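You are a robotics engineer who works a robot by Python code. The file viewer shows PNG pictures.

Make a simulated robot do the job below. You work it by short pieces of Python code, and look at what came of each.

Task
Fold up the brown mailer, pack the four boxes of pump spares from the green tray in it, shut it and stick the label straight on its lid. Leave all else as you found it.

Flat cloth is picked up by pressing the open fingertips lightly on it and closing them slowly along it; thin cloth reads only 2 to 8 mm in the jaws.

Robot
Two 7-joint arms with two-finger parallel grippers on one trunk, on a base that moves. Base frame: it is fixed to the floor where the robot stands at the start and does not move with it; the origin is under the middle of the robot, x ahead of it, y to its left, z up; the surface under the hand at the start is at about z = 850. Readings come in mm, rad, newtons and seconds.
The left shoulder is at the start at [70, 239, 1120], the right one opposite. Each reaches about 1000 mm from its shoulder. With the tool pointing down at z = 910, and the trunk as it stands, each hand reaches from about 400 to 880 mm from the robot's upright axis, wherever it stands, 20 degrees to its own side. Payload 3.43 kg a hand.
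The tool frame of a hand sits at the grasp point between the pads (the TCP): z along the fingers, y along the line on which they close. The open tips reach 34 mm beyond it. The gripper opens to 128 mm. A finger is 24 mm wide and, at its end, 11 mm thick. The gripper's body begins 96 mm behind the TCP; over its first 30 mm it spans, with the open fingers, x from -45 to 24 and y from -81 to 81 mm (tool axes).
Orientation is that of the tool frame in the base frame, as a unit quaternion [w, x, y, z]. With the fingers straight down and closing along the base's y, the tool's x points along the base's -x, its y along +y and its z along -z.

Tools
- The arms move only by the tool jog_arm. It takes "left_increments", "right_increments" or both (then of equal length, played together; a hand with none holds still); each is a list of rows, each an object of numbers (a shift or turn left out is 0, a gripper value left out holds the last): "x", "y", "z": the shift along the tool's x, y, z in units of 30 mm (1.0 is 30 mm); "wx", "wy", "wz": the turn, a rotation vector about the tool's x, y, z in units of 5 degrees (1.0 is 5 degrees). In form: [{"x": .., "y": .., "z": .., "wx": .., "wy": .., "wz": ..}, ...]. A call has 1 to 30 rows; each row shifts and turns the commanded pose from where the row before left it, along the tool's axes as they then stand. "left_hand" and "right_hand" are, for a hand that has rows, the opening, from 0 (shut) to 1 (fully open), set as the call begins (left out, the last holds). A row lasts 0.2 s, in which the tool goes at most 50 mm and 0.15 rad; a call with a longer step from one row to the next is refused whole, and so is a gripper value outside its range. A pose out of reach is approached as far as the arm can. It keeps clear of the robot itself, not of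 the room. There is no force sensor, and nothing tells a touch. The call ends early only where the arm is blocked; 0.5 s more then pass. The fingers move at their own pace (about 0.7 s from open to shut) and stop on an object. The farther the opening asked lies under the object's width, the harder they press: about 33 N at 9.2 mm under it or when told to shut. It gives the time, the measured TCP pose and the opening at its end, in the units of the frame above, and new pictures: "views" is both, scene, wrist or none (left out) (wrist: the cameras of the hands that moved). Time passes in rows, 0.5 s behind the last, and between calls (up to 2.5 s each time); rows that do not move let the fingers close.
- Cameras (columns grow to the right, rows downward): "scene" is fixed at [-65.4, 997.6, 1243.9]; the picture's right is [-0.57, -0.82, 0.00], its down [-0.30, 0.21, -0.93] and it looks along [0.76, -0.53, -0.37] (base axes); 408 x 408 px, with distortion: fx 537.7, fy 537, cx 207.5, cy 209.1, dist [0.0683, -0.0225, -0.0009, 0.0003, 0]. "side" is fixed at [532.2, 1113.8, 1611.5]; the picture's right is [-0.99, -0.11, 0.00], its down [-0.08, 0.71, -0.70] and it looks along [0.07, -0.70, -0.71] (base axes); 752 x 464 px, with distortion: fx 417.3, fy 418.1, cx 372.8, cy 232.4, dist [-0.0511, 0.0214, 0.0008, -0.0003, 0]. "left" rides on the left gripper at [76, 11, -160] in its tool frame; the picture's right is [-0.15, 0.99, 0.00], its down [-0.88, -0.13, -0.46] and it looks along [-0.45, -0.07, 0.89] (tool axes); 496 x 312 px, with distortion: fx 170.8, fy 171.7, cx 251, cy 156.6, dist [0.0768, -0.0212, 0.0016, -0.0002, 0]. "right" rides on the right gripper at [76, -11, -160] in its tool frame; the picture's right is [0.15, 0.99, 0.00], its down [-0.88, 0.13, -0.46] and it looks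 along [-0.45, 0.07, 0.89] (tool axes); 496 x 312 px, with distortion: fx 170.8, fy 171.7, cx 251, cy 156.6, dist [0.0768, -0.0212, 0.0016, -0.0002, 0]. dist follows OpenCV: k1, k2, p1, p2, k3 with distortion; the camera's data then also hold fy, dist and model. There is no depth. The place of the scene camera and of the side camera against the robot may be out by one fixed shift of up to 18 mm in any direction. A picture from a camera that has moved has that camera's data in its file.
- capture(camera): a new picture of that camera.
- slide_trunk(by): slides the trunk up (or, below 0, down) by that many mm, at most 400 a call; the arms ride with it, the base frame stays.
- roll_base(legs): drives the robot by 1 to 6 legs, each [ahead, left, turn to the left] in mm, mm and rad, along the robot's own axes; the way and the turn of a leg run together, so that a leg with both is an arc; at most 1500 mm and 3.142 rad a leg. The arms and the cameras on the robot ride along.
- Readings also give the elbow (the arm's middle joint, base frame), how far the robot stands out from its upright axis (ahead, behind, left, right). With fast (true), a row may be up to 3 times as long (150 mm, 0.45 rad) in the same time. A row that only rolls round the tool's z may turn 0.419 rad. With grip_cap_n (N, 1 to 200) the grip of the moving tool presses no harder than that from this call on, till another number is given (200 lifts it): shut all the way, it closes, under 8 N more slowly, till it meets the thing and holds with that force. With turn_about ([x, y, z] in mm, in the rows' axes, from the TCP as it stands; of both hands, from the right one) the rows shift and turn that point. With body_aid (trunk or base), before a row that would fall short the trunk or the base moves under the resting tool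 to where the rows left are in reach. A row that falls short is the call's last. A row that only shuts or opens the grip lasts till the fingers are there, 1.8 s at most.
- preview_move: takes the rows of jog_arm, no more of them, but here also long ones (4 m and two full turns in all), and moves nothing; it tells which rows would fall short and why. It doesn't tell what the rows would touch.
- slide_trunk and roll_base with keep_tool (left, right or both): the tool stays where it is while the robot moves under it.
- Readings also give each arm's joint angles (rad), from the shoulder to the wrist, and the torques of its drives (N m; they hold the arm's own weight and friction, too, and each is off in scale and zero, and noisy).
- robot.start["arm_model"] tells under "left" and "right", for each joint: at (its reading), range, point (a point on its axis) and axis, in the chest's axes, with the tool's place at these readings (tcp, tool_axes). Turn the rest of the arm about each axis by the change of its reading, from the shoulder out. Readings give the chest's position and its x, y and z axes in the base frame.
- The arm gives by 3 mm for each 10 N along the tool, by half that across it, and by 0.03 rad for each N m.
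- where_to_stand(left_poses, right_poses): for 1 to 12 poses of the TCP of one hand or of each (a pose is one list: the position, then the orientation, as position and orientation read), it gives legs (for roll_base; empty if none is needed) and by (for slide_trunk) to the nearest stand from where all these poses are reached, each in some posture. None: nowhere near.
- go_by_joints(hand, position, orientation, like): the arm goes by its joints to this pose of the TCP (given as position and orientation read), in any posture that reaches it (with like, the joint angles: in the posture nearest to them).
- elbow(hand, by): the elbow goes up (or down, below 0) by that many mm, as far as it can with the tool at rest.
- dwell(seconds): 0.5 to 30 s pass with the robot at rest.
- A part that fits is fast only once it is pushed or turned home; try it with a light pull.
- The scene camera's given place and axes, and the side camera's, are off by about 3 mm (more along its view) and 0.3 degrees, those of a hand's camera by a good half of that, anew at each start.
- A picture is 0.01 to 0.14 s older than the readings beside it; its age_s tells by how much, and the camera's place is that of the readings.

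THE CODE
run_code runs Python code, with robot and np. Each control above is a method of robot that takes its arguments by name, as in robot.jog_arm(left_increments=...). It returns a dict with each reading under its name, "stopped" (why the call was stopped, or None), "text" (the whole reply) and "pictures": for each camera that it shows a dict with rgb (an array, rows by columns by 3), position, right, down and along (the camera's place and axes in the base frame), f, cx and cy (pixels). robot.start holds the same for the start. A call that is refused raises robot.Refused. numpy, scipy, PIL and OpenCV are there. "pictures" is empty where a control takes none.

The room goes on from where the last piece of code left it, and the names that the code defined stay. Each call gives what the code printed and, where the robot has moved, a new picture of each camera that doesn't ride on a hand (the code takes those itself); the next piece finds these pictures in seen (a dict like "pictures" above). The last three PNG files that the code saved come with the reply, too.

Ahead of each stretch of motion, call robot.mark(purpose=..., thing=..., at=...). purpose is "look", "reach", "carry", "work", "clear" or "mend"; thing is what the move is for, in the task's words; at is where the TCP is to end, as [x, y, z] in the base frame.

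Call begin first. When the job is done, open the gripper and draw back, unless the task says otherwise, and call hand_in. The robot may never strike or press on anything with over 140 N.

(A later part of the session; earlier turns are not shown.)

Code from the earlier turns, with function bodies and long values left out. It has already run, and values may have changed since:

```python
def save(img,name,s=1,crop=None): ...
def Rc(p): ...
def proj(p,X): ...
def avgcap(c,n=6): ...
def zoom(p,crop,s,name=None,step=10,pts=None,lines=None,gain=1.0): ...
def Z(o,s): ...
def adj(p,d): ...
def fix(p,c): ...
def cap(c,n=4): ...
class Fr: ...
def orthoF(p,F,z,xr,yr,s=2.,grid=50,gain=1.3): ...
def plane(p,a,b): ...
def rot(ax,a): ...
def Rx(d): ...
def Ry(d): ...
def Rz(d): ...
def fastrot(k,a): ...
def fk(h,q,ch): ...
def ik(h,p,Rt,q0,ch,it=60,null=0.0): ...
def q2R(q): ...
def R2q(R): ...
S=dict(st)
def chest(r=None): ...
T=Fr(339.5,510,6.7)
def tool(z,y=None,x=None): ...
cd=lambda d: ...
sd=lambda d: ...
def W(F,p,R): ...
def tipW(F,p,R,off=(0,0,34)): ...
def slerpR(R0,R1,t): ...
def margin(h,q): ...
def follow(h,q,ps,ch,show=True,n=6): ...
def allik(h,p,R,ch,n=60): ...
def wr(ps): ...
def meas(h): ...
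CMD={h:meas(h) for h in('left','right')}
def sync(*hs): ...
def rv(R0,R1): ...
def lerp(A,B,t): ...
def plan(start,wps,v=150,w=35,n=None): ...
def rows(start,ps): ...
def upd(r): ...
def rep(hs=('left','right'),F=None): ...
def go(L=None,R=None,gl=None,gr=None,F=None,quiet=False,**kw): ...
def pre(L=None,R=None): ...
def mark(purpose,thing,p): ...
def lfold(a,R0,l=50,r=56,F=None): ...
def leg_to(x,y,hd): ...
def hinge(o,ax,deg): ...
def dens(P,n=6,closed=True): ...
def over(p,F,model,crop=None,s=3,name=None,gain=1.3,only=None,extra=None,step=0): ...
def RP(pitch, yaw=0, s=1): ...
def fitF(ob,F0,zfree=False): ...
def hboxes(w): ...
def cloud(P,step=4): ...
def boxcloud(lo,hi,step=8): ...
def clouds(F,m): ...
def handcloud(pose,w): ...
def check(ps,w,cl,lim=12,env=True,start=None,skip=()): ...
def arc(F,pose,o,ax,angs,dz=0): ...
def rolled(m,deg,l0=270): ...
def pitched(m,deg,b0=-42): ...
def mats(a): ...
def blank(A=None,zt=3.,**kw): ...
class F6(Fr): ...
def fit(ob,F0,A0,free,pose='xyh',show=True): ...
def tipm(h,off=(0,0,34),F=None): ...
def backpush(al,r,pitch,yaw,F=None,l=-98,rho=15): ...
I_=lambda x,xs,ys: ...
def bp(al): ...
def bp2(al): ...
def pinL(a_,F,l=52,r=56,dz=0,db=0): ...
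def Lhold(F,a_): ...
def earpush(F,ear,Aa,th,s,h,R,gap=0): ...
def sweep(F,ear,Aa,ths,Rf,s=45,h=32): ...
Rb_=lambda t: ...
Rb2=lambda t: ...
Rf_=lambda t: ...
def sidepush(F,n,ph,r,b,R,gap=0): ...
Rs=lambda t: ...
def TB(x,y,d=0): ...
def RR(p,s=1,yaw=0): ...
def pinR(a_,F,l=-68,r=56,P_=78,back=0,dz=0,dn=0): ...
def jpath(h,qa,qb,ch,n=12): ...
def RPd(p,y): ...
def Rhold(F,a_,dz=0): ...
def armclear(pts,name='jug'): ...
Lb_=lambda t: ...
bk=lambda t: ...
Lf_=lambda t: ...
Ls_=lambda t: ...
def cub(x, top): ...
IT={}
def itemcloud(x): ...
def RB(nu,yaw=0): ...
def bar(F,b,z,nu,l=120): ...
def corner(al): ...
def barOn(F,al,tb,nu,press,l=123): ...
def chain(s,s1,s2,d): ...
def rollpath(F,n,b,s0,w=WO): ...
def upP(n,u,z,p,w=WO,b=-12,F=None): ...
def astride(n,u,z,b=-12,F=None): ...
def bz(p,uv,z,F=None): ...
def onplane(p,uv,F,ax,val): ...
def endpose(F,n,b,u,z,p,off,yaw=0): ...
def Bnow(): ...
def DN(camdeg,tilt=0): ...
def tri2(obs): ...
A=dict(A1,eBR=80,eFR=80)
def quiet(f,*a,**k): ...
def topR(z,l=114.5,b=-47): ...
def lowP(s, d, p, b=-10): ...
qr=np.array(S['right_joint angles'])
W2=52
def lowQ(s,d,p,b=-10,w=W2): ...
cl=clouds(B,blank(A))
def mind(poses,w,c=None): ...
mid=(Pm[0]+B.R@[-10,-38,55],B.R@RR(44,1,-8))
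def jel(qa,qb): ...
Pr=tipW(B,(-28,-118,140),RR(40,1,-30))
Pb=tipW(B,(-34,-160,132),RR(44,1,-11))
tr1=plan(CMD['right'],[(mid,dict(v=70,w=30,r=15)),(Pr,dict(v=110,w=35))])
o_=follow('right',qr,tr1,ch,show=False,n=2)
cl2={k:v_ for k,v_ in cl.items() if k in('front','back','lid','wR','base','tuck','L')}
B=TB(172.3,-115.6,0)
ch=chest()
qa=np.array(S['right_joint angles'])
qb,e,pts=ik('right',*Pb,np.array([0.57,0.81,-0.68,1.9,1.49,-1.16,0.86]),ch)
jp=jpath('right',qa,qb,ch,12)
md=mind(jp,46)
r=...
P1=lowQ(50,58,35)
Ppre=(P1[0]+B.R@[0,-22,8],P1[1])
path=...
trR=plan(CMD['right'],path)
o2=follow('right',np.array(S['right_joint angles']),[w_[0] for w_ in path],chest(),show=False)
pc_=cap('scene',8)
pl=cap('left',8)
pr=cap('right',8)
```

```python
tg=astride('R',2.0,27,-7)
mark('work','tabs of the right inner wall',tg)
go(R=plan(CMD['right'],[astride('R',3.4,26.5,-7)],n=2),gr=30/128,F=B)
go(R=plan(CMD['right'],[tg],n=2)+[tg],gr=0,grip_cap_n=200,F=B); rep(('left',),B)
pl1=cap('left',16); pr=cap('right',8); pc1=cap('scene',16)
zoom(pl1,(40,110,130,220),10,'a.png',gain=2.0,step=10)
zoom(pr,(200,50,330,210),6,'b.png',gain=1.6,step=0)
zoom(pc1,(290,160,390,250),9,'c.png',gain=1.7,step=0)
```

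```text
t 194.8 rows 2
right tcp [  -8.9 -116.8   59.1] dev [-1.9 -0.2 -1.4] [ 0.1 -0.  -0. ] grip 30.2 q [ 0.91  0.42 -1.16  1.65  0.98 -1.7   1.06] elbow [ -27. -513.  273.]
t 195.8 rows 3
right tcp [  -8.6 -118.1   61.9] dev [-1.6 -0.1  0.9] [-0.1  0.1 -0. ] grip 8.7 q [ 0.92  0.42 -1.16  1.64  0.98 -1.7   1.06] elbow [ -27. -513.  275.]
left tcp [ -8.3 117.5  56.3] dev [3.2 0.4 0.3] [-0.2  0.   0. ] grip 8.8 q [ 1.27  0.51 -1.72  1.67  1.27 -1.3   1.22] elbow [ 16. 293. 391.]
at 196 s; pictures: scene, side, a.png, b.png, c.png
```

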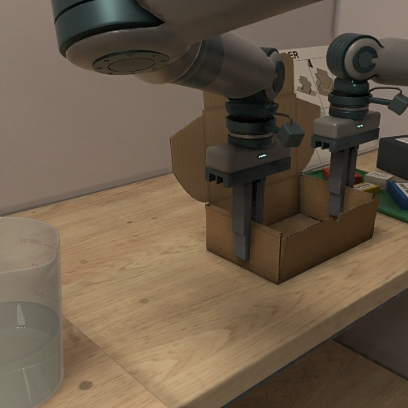

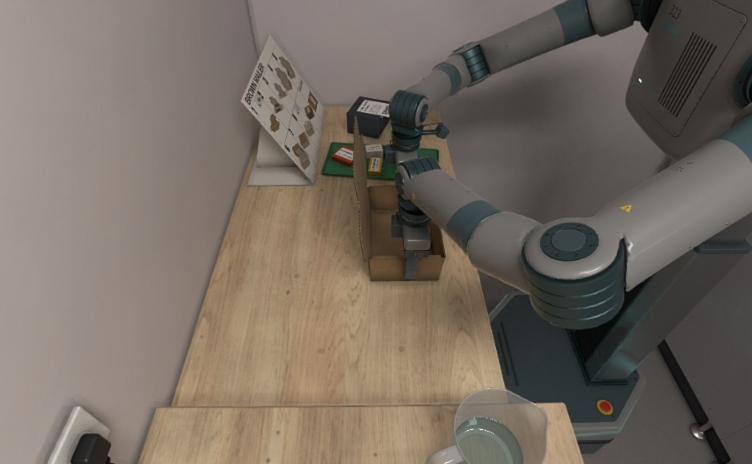

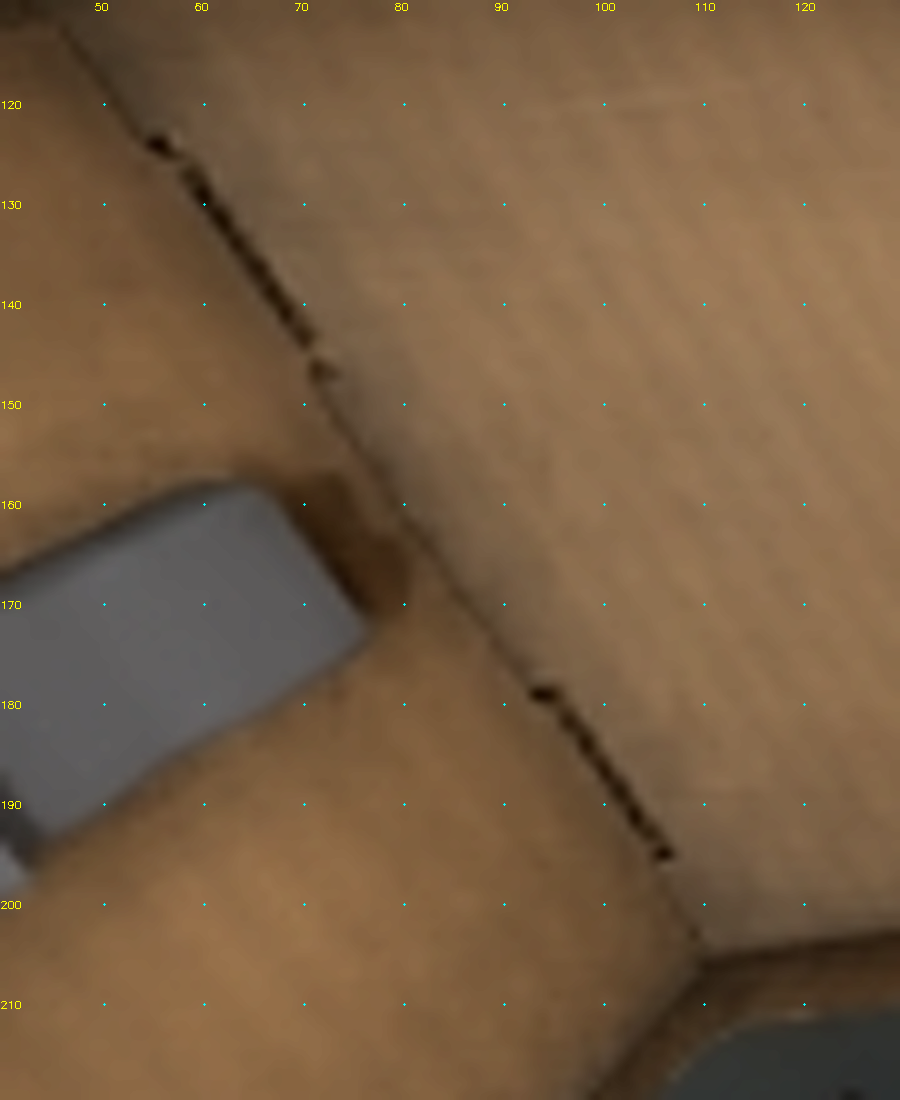

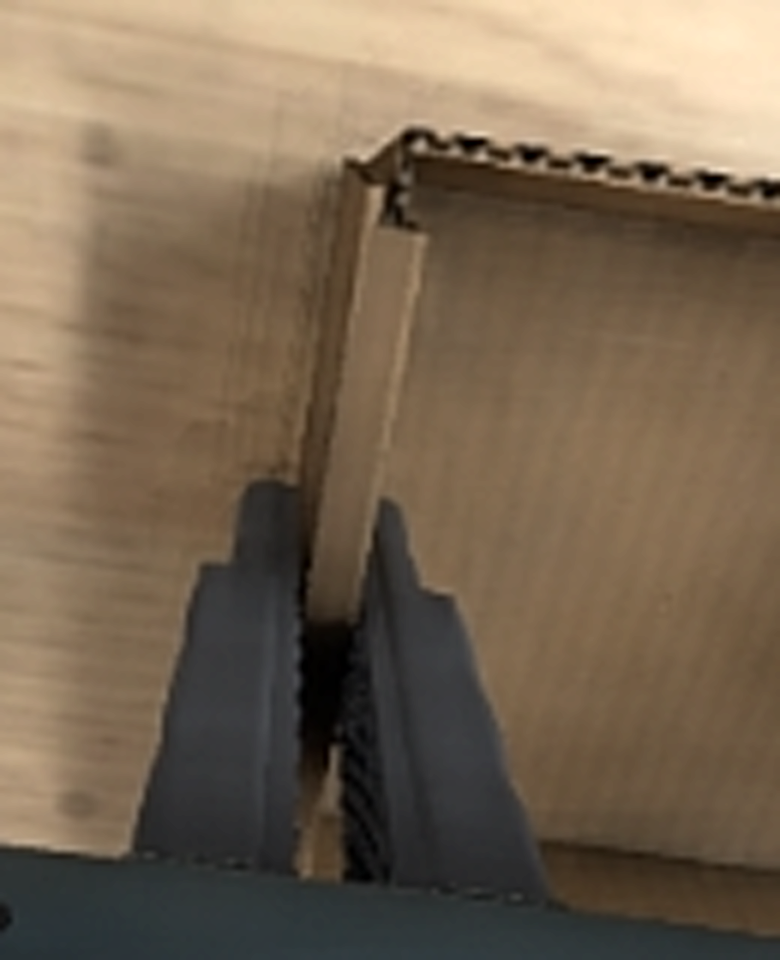

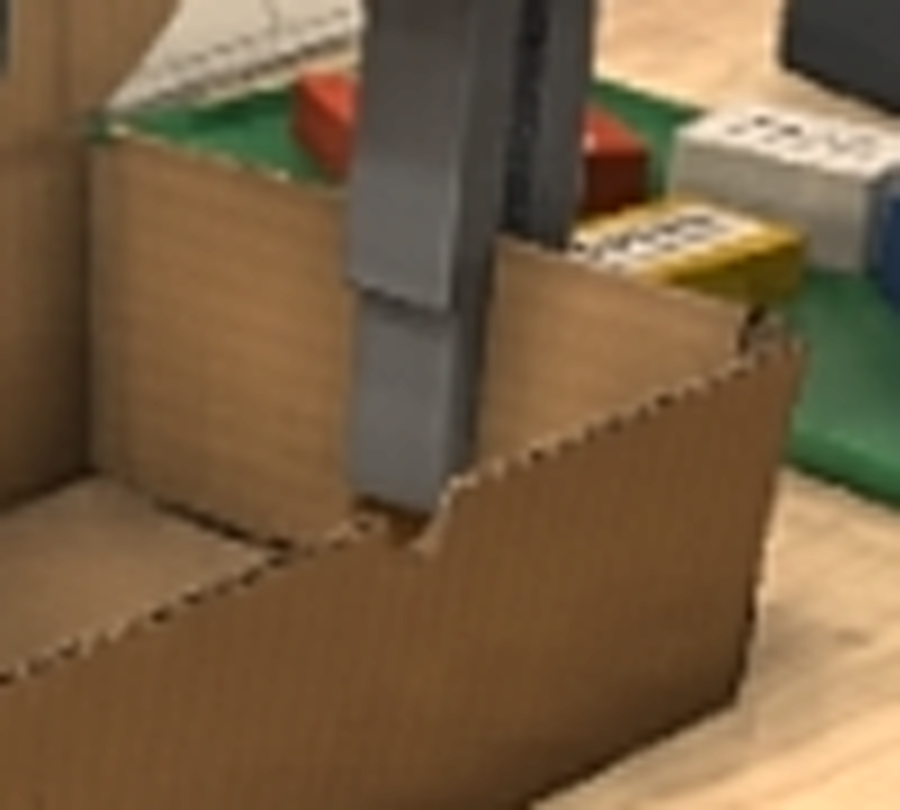

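```python
tg=astride('R',2.2,14,-7)
mark('work','tabs of the right inner wall',tg)
go(R=[CMD['right']]+plan(CMD['right'],[tg],v=25),gr=0,grip_cap_n=12,F=B); rep(('left',),B)
pl2=cap('left',16); pr2=cap('right',16); pc2=cap('scene',16)
zoom(pl2,(40,110,130,220),10,'a.png',gain=2.0,step=10)
zoom(pr2,(340,90,420,190),10,'b.png',gain=3.0,step=10)
zoom(pc2,(290,160,390,250),9,'c.png',gain=1.7,step=0)
```

```text
t 197.3 rows 5
right tcp [  -7.8 -117.    58.2] dev [-0.8  0.8 10.2] [-0.1 -0.1  0.2] grip 9.6 q [ 0.92  0.42 -1.16  1.63  0.97 -1.69  1.05] elbow [ -28. -512.  273.]
left tcp [ -8.8 117.6  56.4] dev [2.7 0.6 0.4] [ 0.2 -0.2  0.3] grip 8.8 q [ 1.27  0.51 -1.72  1.66  1.27 -1.3   1.22] elbow [ 19. 291. 392.]
at 197 s; pictures: scene, side, a.png, b.png, c.png
```

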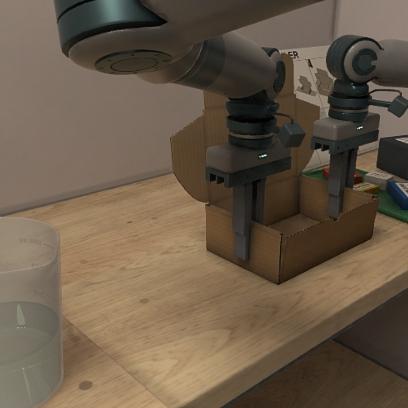

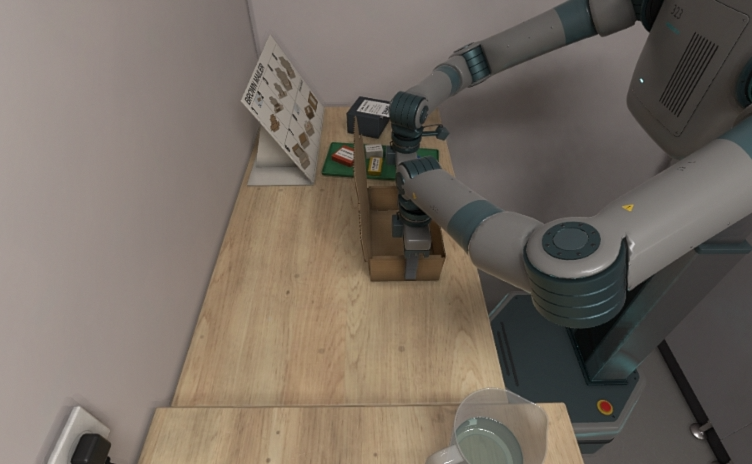

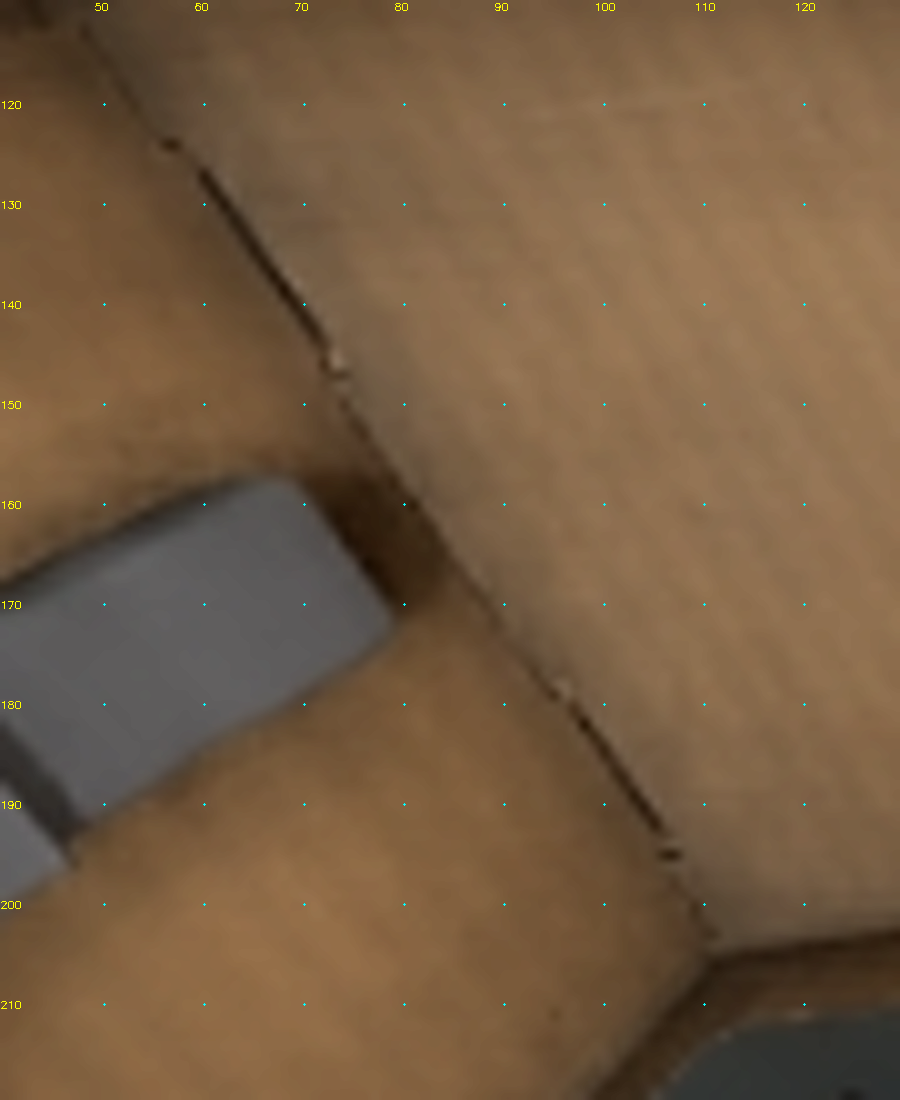

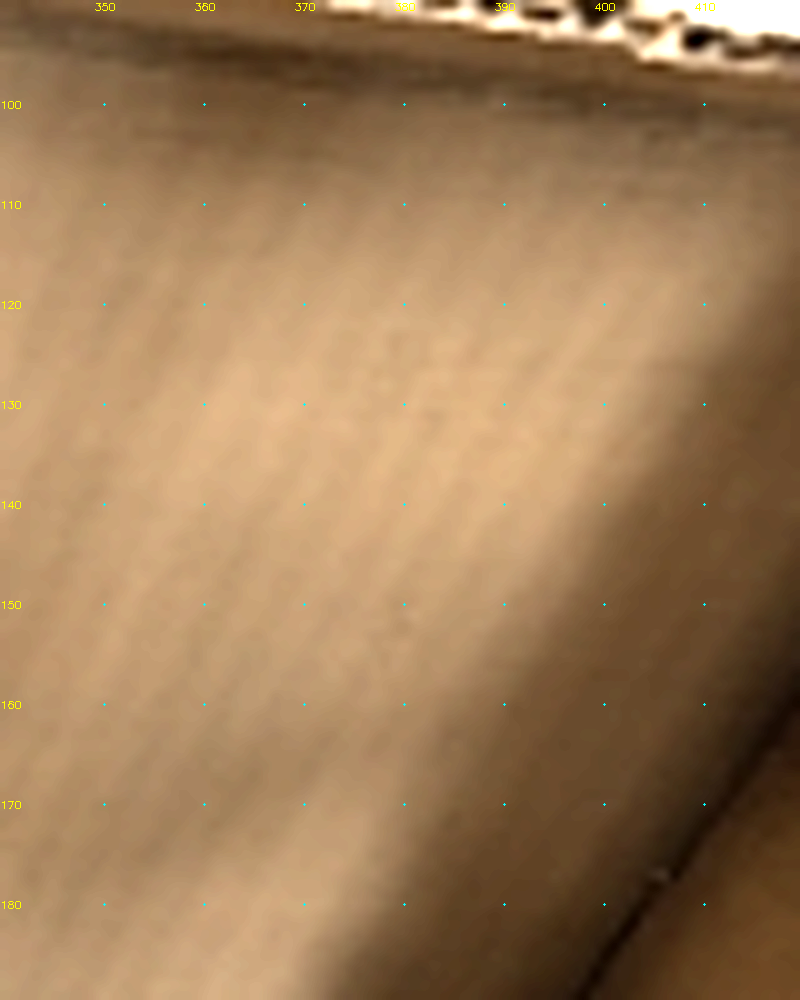

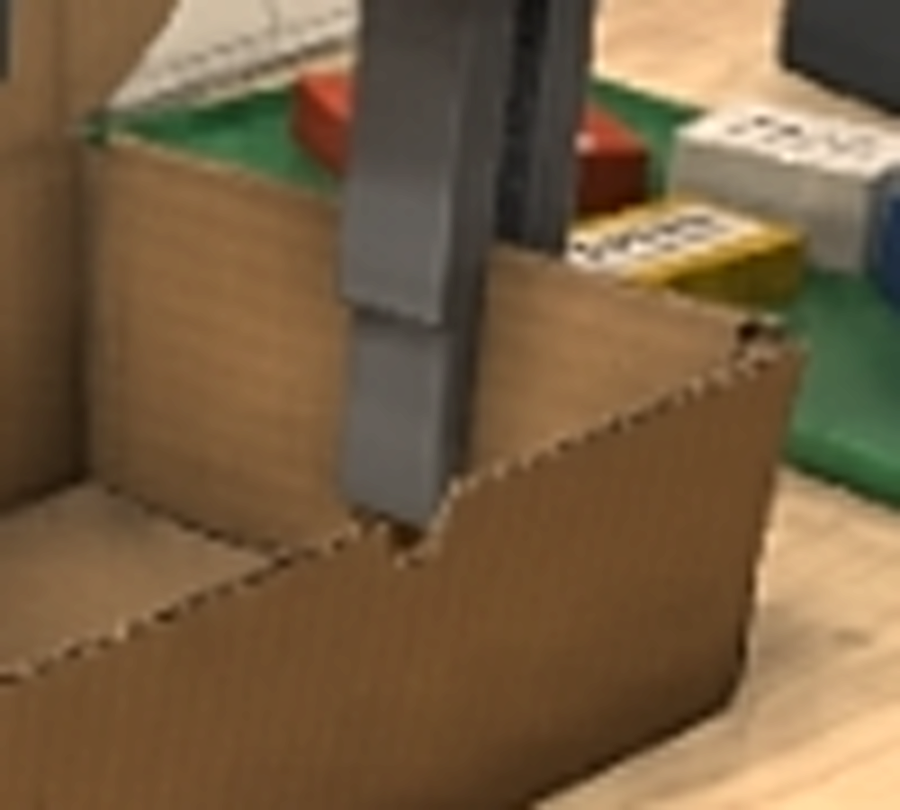

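```python
pl2=cap('left',32); pr2=cap('right',32)
a=zoom(pl2,(40,110,130,220),9,None,gain=2.2,step=0)
uv=proj(pr2,B.w(np.array([[b_,112,3] for b_ in(-75,-54,-26,26,54,75)],float))); print(uv.round(1))
uv2=proj(pl2,B.w(np.array([[b_,-112,3] for b_ in(-75,-54,-26,26,54,75)],float))); print(uv2.round(1))
b=zoom(pr2,(372,110,462,220),9,None,gain=3.2,step=0)[:,::-1]
save(np.hstack([a,b]),'a.png')
a=zoom(pl2,(215,60,275,130),12,None,gain=1.8,step=0); b=zoom(pr2,(227,60,287,130),12,None,gain=1.8,step=0)[:,::-1]
save(np.hstack([a,b]),'b.png')
```

```text
[[457.8 105.2]
 [445.4 122.9]
 [430.5 144.2]
 [407.2 177.6]
 [396.6 193. ]
 [389.3 203.6]]
[[ 43.8 106.2]
 [ 56.1 124. ]
 [ 70.9 145.4]
 [ 94.1 178.9]
 [104.7 194.3]
 [111.8 204.9]]
at 197 s; pictures: a.png, b.png
```

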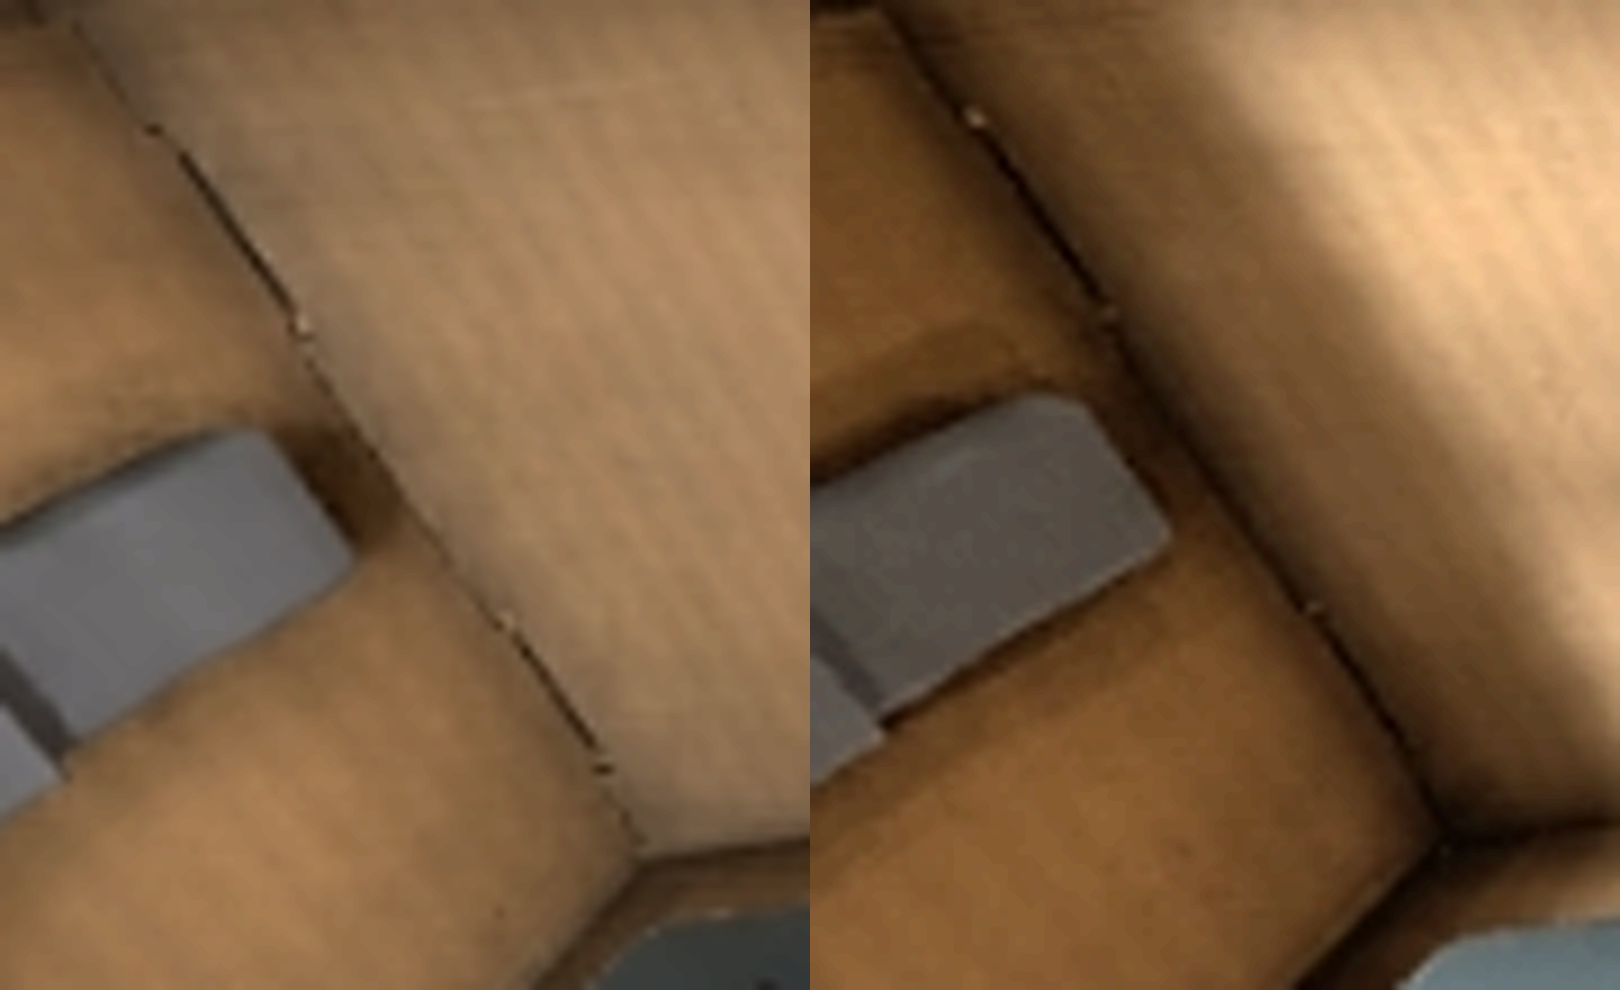

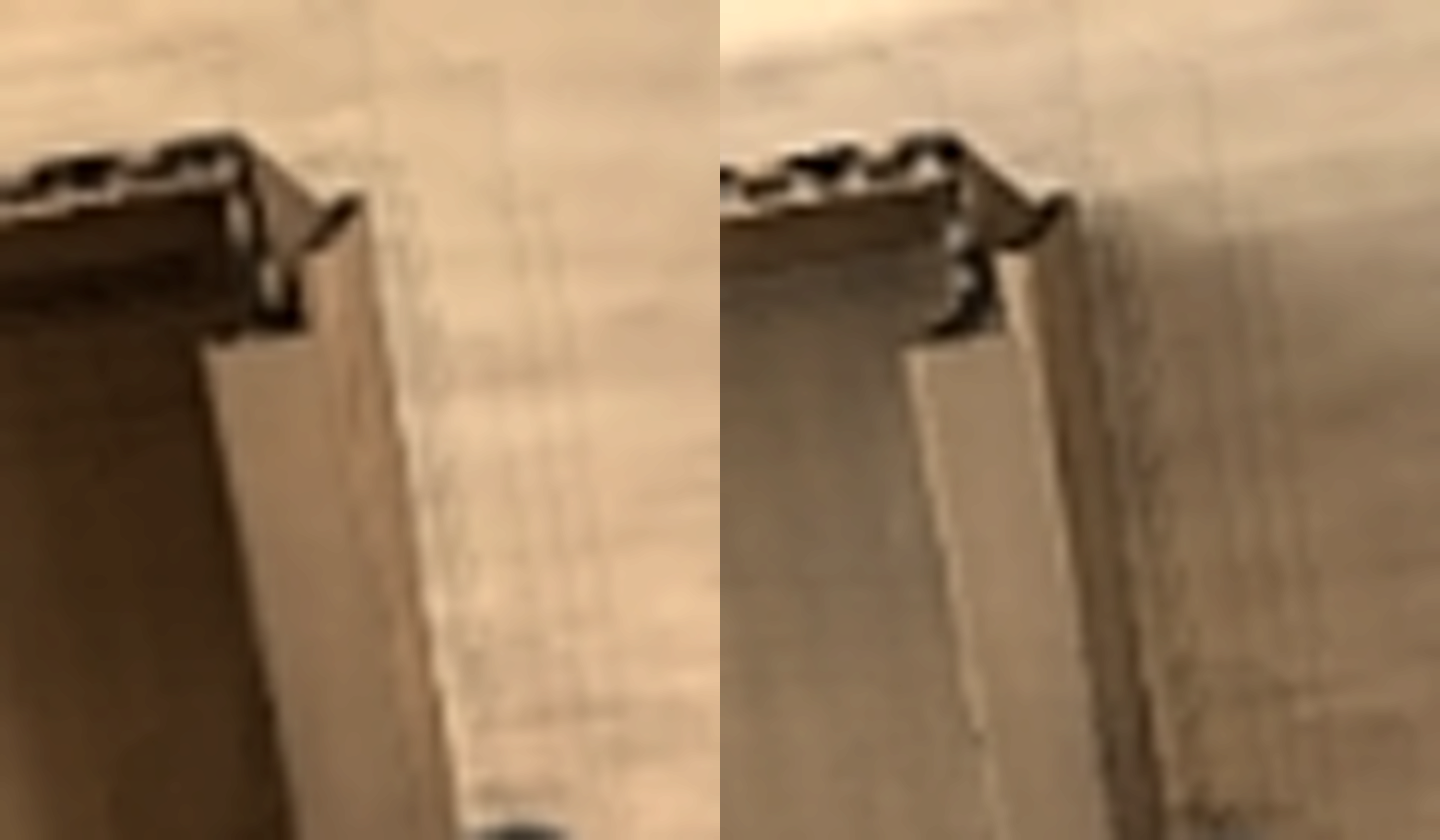

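```python
tg=astride('R',3.2,22,-7)
mark('clear','right inner wall of the brown mailer',tg)
go(R=plan(CMD['right'],[tg],n=3),gr=0.18,grip_cap_n=200,F=B); rep(('left',),B)
pl3=cap('left',32); pr3=cap('right',16); pc3=cap('scene',16)
a=zoom(pl2,(40,110,130,220),9,None,gain=2.2,step=0); b=zoom(pl3,(40,110,130,220),9,None,gain=2.2,step=0)
save(np.hstack([a,b]),'a.png')
zoom(pr3,(200,50,330,210),6,'b.png',gain=1.6,step=0)
zoom(pc3,(290,160,390,250),9,'c.png',gain=1.7,step=0)
```

```text
t 198.6 rows 3
right tcp [  -7.9 -118.9   57.1] dev [-0.9 -2.1  1.1] [0.2 0.2 0.3] grip 23.3 q [ 0.91  0.42 -1.16  1.64  0.98 -1.69  1.05] elbow [ -29. -510.  273.]
left tcp [ -8.4 117.5  56.2] dev [3.1 0.5 0.2] [-0.  -0.2  0. ] grip 8.8 q [ 1.27  0.51 -1.72  1.67  1.27 -1.3   1.22] elbow [ 18. 294. 389.]
at 199 s; pictures: scene, side, a.png, b.png, c.png
```

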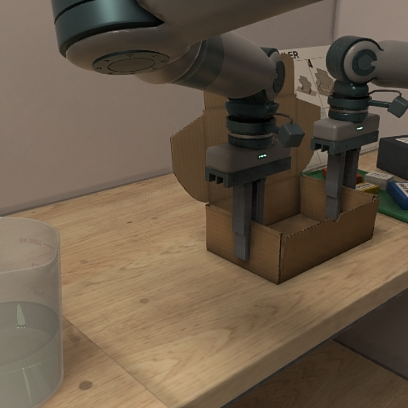

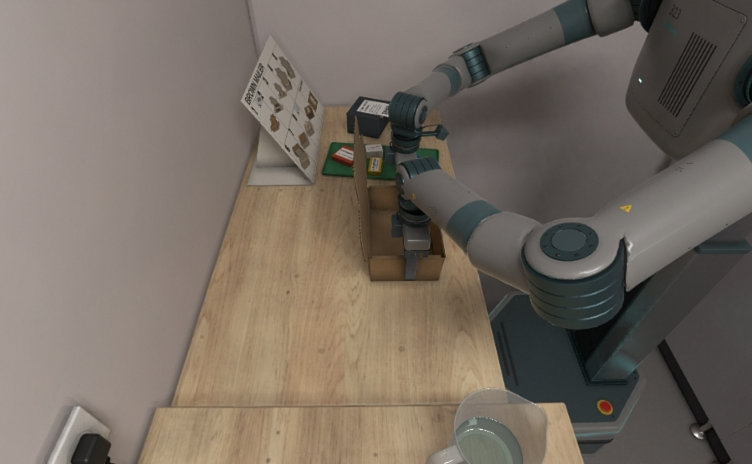

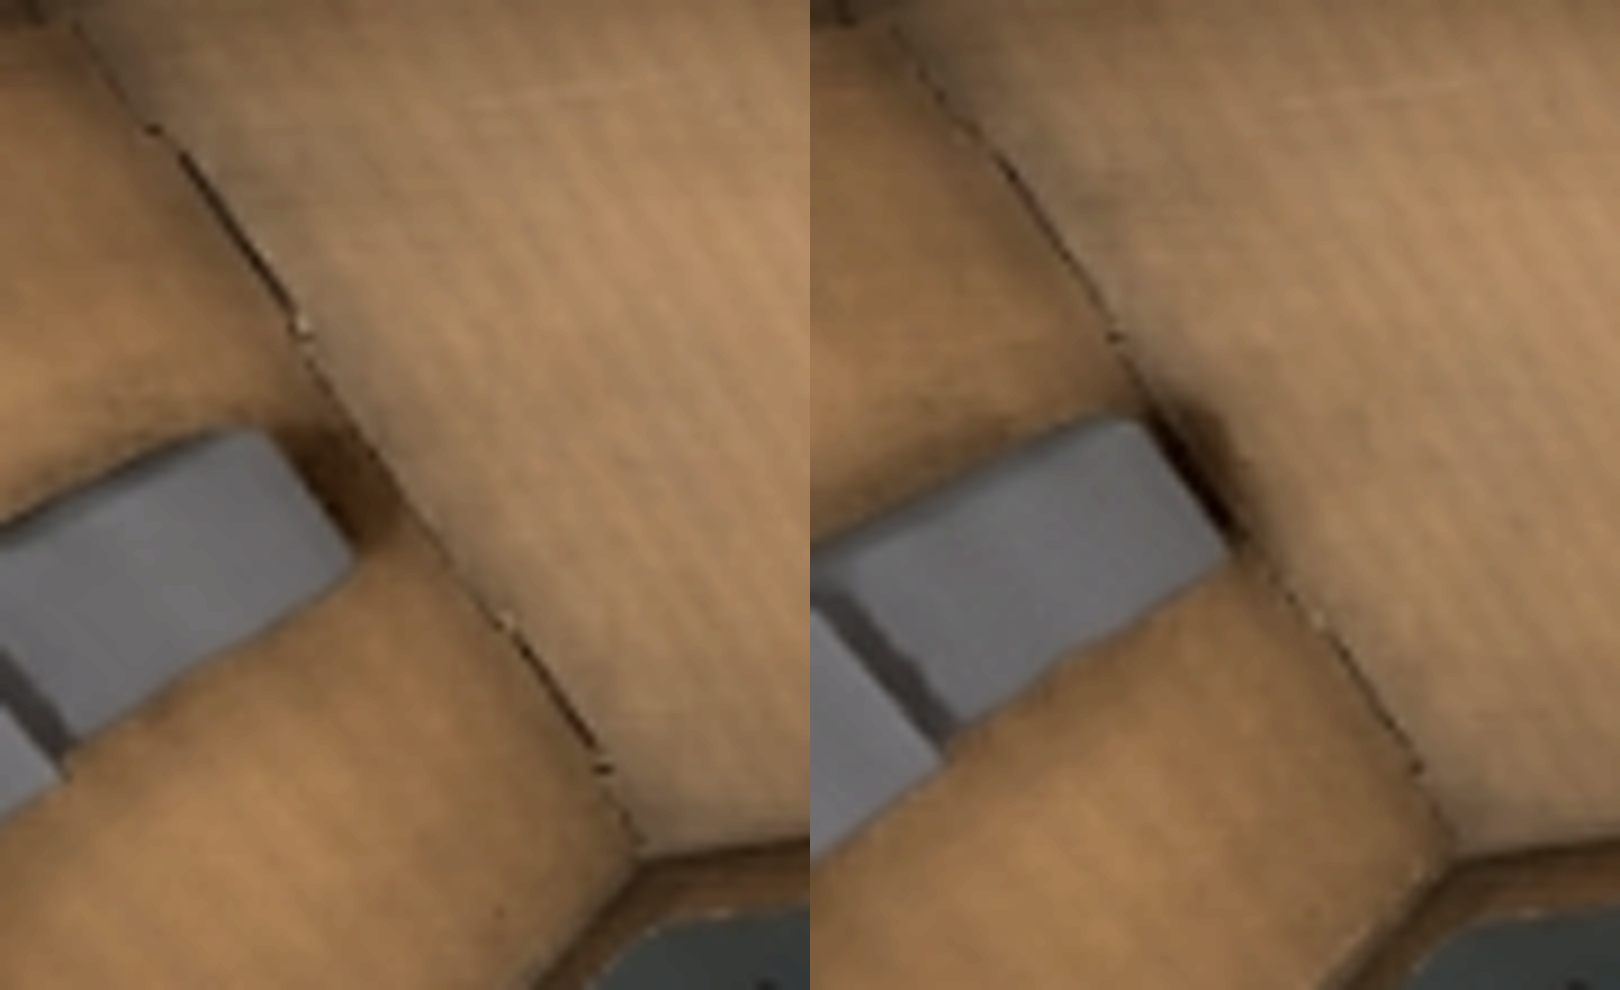

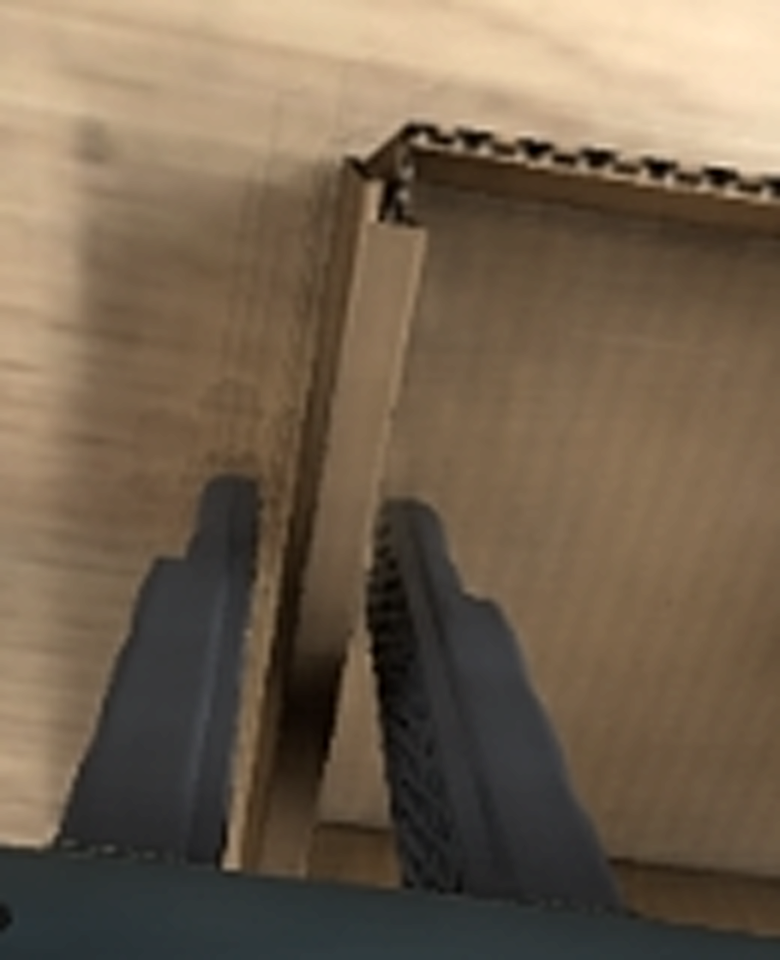

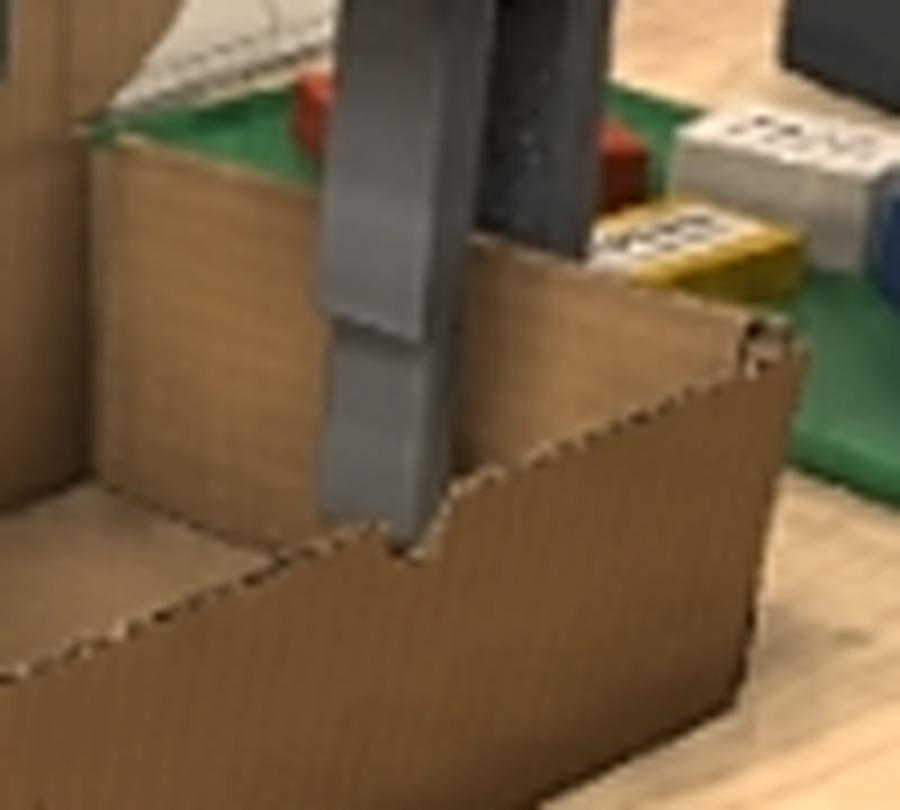

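```python
def itl(n): 
    t_=cub(IT[n],1); return T.w(np.vstack([t_,t_[:1]]))
pr=cap('right',12); ps_=cap('side',12); pc_=cap('scene',12)
zoom(pr,(0,40,180,300),4,'a.png',step=0,lines=[proj(pr,dens(itl(n)[:4])) for n in IT],gain=1.3)
zoom(ps_,(315,130,445,185),9,'b.png',step=0,lines=[proj(ps_,dens(itl(n)[:4])) for n in IT],gain=1.3)
zoom(pc_,(310,155,408,220),10,'c.png',step=0,lines=[proj(pc_,dens(itl(n)[:4])) for n in IT],gain=1.3)
print({k:np.round(v_,1).tolist() for k,v_ in IT.items()})
```

```text
{'blue': [147.7, -443.3, -42.1, 99.2, 51.6, 27.3, 6.8], 'red': [316.7, -459.4, -33.8, 70.2, 64.4, 21.4, 5.2], 'white': [236.6, -477.0, 7.2, 49.4, 36.0, 29.8, 6.0], 'yellow': [232.9, -408.8, 84.0, 68.9, 36.2, 19.6, 6.0]}
at 199 s; pictures: a.png, b.png, c.png
```

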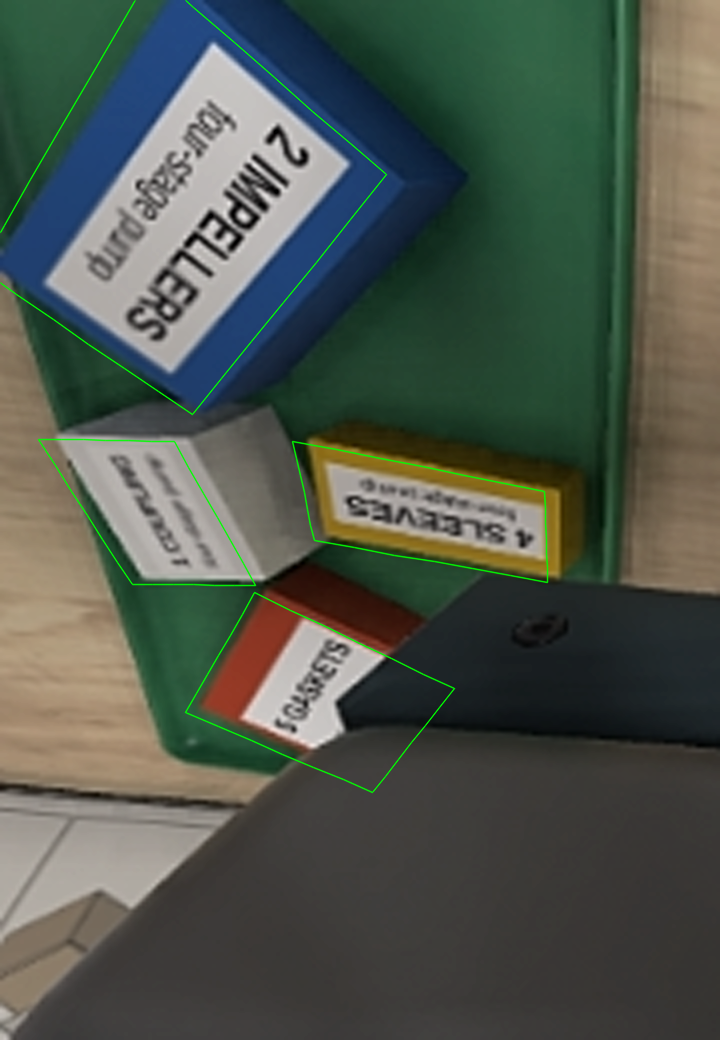

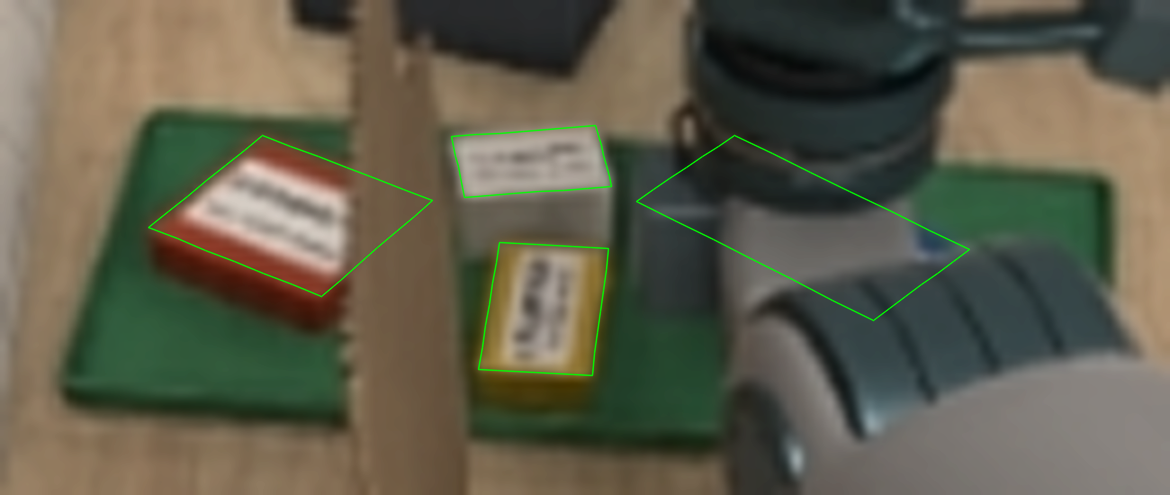

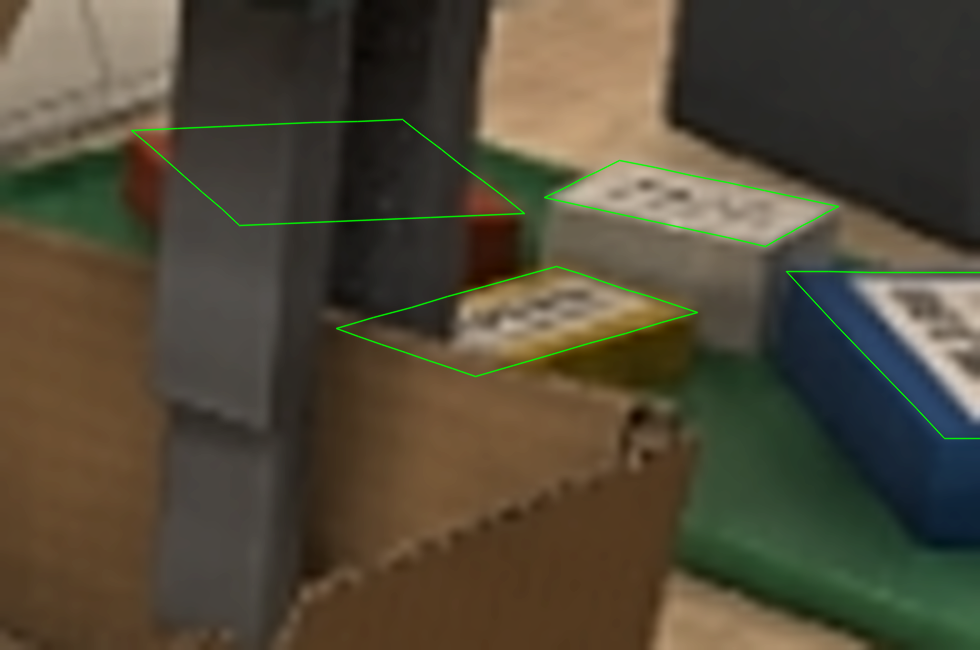

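```python
A.update(sR=90,s1R=90,s2R=90,eBR=90,eFR=90)
cl=clouds(B,blank(A))
def over_item(n,z,cam,along=0):
    x=IT[n]; return tipW(T,np.array([x[0],x[1],z])+along*np.array([cd(cam),sd(cam),0]),DN(cam))
Py=over_item('yellow',62,264)
wpR=[(astride('R',2.5,102,-7),dict(v=150,w=40,r=12)),(tipW(B,(18,-225,112),DN(225)),dict(v=200,w=40,r=30)),(Py,dict(v=150,w=40))]
trR=plan(CMD['right'],wpR)
Lpark=tipW(B,(55,205,235),DN(100))
wpL=[(astride('L',3.3,104,-11.5),dict(v=150,w=40,r=12)),(tipW(B,(5,185,185),DN(145)),dict(v=180,w=40,r=30)),(Lpark,dict(v=150,w=40))]
trL=[CMD['left']]*2+plan(CMD['left'],wpL)
print(len(trR),len(trL))
check(trR,58,cl,lim=22); check(trL,24,cl,lim=22)
ch=chest()
oR=follow('right',np.array(S['right_joint angles']),[w_[0] for w_ in wpR],ch); oL=follow('left',np.array(S['left_joint angles']),[w_[0] for w_ in wpL],ch)
print([armclear(x[3]) for x in oL])
# whole packing run for joint limits
seq=[over_item('yellow',8,264),tipW(B,(0,-150,110),DN(267)),tipW(B,(-32,-55,7),DN(270)),tipW(B,(-25,-150,110),DN(290)),over_item('blue',8,317.9),tipW(B,(-25,-150,110),DN(290)),tipW(B,(-24,46,7),DN(270)),tipW(B,(0,-150,110),DN(225)),over_item('white',8,187.2),tipW(B,(10,-150,110),DN(180)),tipW(B,(28,48,7),DN(180)),tipW(B,(10,-150,110),DN(170)),over_item('red',8,146.2),tipW(B,(10,-180,110),DN(170)),tipW(B,(28,-52,7),DN(180))]
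o_=follow('right',oR[-1][0],seq,ch)
```

```text
15 16
close: {}
close: {'tip+/base': (21.0, 0.5), 'tip-/base': (19.0, 0.5), 'tip+/eBL': (14.9, 0.5), 'fin+/eBL': (16.6, 1), 'tip-/eBL': (11.2, 0.5), 'fin-/eBL': (13.3, 1), 'tip+/eFL': (13.9, 3), 'fin+/eFL': (14.0, 0.5), 'tip-/eFL': (10.0, 1.5), 'fin-/eFL': (10.0, 1.5), 'tip+/sL': (10.4, 3), 'fin+/sL': (10.5, 2), 'tip-/sL': (13.5, 1.5), 'fin-/sL': (13.5, 1.5), 'tip+/s1L': (8.9, 3), 'fin+/s1L': (9.0, 2), 'tip-/s1L': (6.1, 2.5), 'fin-/s1L': (6.0, 1.5), 'tip+/s2L': (16.4, 3), 'fin+/s2L': (16.5, 2), 'tip-/s2L': (7.5, 1.5), 'fin-/s2L': (7.5, 1.5)}
  right 0.0 0.32 [ 1.17  0.47 -1.36  1.72  1.22 -1.64  1.2 ] elbow [  14. -535.  359.]
  right 0.0 0.4 [ 1.3   0.67 -1.5   1.7   1.34 -1.5   0.24] elbow [ -11. -611.  413.]
  right 0.0 0.53 [ 1.28  0.7  -1.56  1.48  1.36 -1.37 -0.67] elbow [ -20. -620.  406.]
  left 0.0 0.6 [ 1.39  0.55 -1.67  1.76  1.38 -1.41  1.25] elbow [ 25. 304. 436.]
  left 0.0 0.55 [ 1.54  0.68 -1.67  1.79  1.52 -1.46  0.5 ] elbow [  1. 355. 495.]
  left 0.0 0.51 [ 1.63  0.66 -1.67  1.62  1.62 -1.5  -0.44] elbow [  8. 346. 527.]
[[np.float64(240.0), np.float64(238.0)], [np.float64(296.0), np.float64(290.0)], [np.float64(329.0), np.float64(326.0)]]
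  right 0.0 0.65 [ 1.2   0.67 -1.57  1.4   1.31 -1.3  -0.7 ] elbow [ -22. -608.  377.]
  right 0.0 0.53 [ 1.34  0.55 -1.58  1.73  1.35 -1.47 -0.33] elbow [  19. -564.  419.]
  right 0.0 0.55 [ 1.2   0.34 -1.67  1.62  1.2  -1.38 -0.24] elbow [  32. -482.  353.]
  right 0.0 0.58 [ 1.38  0.57 -1.66  1.82  1.37 -1.43 -0.65] elbow [  17. -573.  433.]
  right 0.0 0.61 [ 1.23  0.86 -1.71  1.71  1.28 -1.22 -1.49] elbow [ -68. -672.  402.]
  right 0.0 0.55 [ 1.36  0.57 -1.62  1.82  1.35 -1.46 -0.66] elbow [  15. -574.  426.]
  right 0.0 0.51 [ 1.2   0.11 -1.66  1.41  1.22 -1.39 -0.22] elbow [  46. -384.  348.]
  right 0.0 0.53 [ 1.33  0.55 -1.57  1.73  1.35 -1.48  0.4 ] elbow [  18. -564.  417.]
  right 0.0 0.56 [ 1.18  0.75 -1.53  1.34  1.33 -1.29  0.49] elbow [ -43. -637.  379.]
  right 0.0 0.52 [ 1.32  0.54 -1.55  1.69  1.35 -1.49  1.16] elbow [  20. -560.  414.]
  right 0.0 0.46 [ 1.2   0.06 -1.62  1.2   1.25 -1.38  1.18] elbow [  47. -360.  351.]
  right 0.0 0.54 [ 1.35  0.54 -1.59  1.69  1.36 -1.46  1.34] elbow [  22. -560.  422.]
  right 0.0 0.57 [ 1.23  0.54 -1.53  0.93  1.41 -1.28  1.  ] elbow [   9. -559.  378.]
  right 0.0 0.55 [ 1.35  0.6  -1.59  1.71  1.37 -1.45  1.3 ] elbow [  10. -583.  426.]
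  right 0.0 0.57 [ 1.22  0.28 -1.65  1.39  1.26 -1.35  1.16] elbow [  42. -454.  361.]
at 199 s; pictures: none, as the robot has not moved
```

```python
mark('reach','yellow box of pump spares',over_item('yellow',8,264))
go(L=trL,R=trR,gl=0.2,gr=58/128,F=T)
pr=cap('right',12); ps_=cap('side',8); pc_=cap('scene',8)
zoom(pr,(60,20,440,230),3,'a.png',step=0,lines=[proj(pr,dens(itl(n)[:4])) for n in IT],gain=1.3)
over(ps_,B,blank(A),crop=(315,110,475,300),s=5,name='b.png',only=('s1L','s1R','front','base','lid'))
over(pc_,B,blank(A),crop=(160,40,408,300),s=4,name='c.png',only=('s1L','s1R','front','lid','tuck','wL','wR'))
```

```text
t 203.0 rows 16
left tcp [229.3  89.9 269.4] dev [2.  0.5 0.4] [-0.1  0.4  0.4] grip 25.7 q [ 1.58  0.65 -1.6   1.61  1.58 -1.55 -0.43] elbow [  4. 349. 515.]
right tcp [ 231.9 -409.9   94. ] dev [-1.  -1.1 -2. ] [ 0.1  0.2 -0.1] grip 58.3 q [ 1.11  0.69 -1.28  1.48  1.22 -1.52 -0.71] elbow [ -40. -617.  362.]
at 203 s; pictures: scene, side, a.png, b.png, c.png
```

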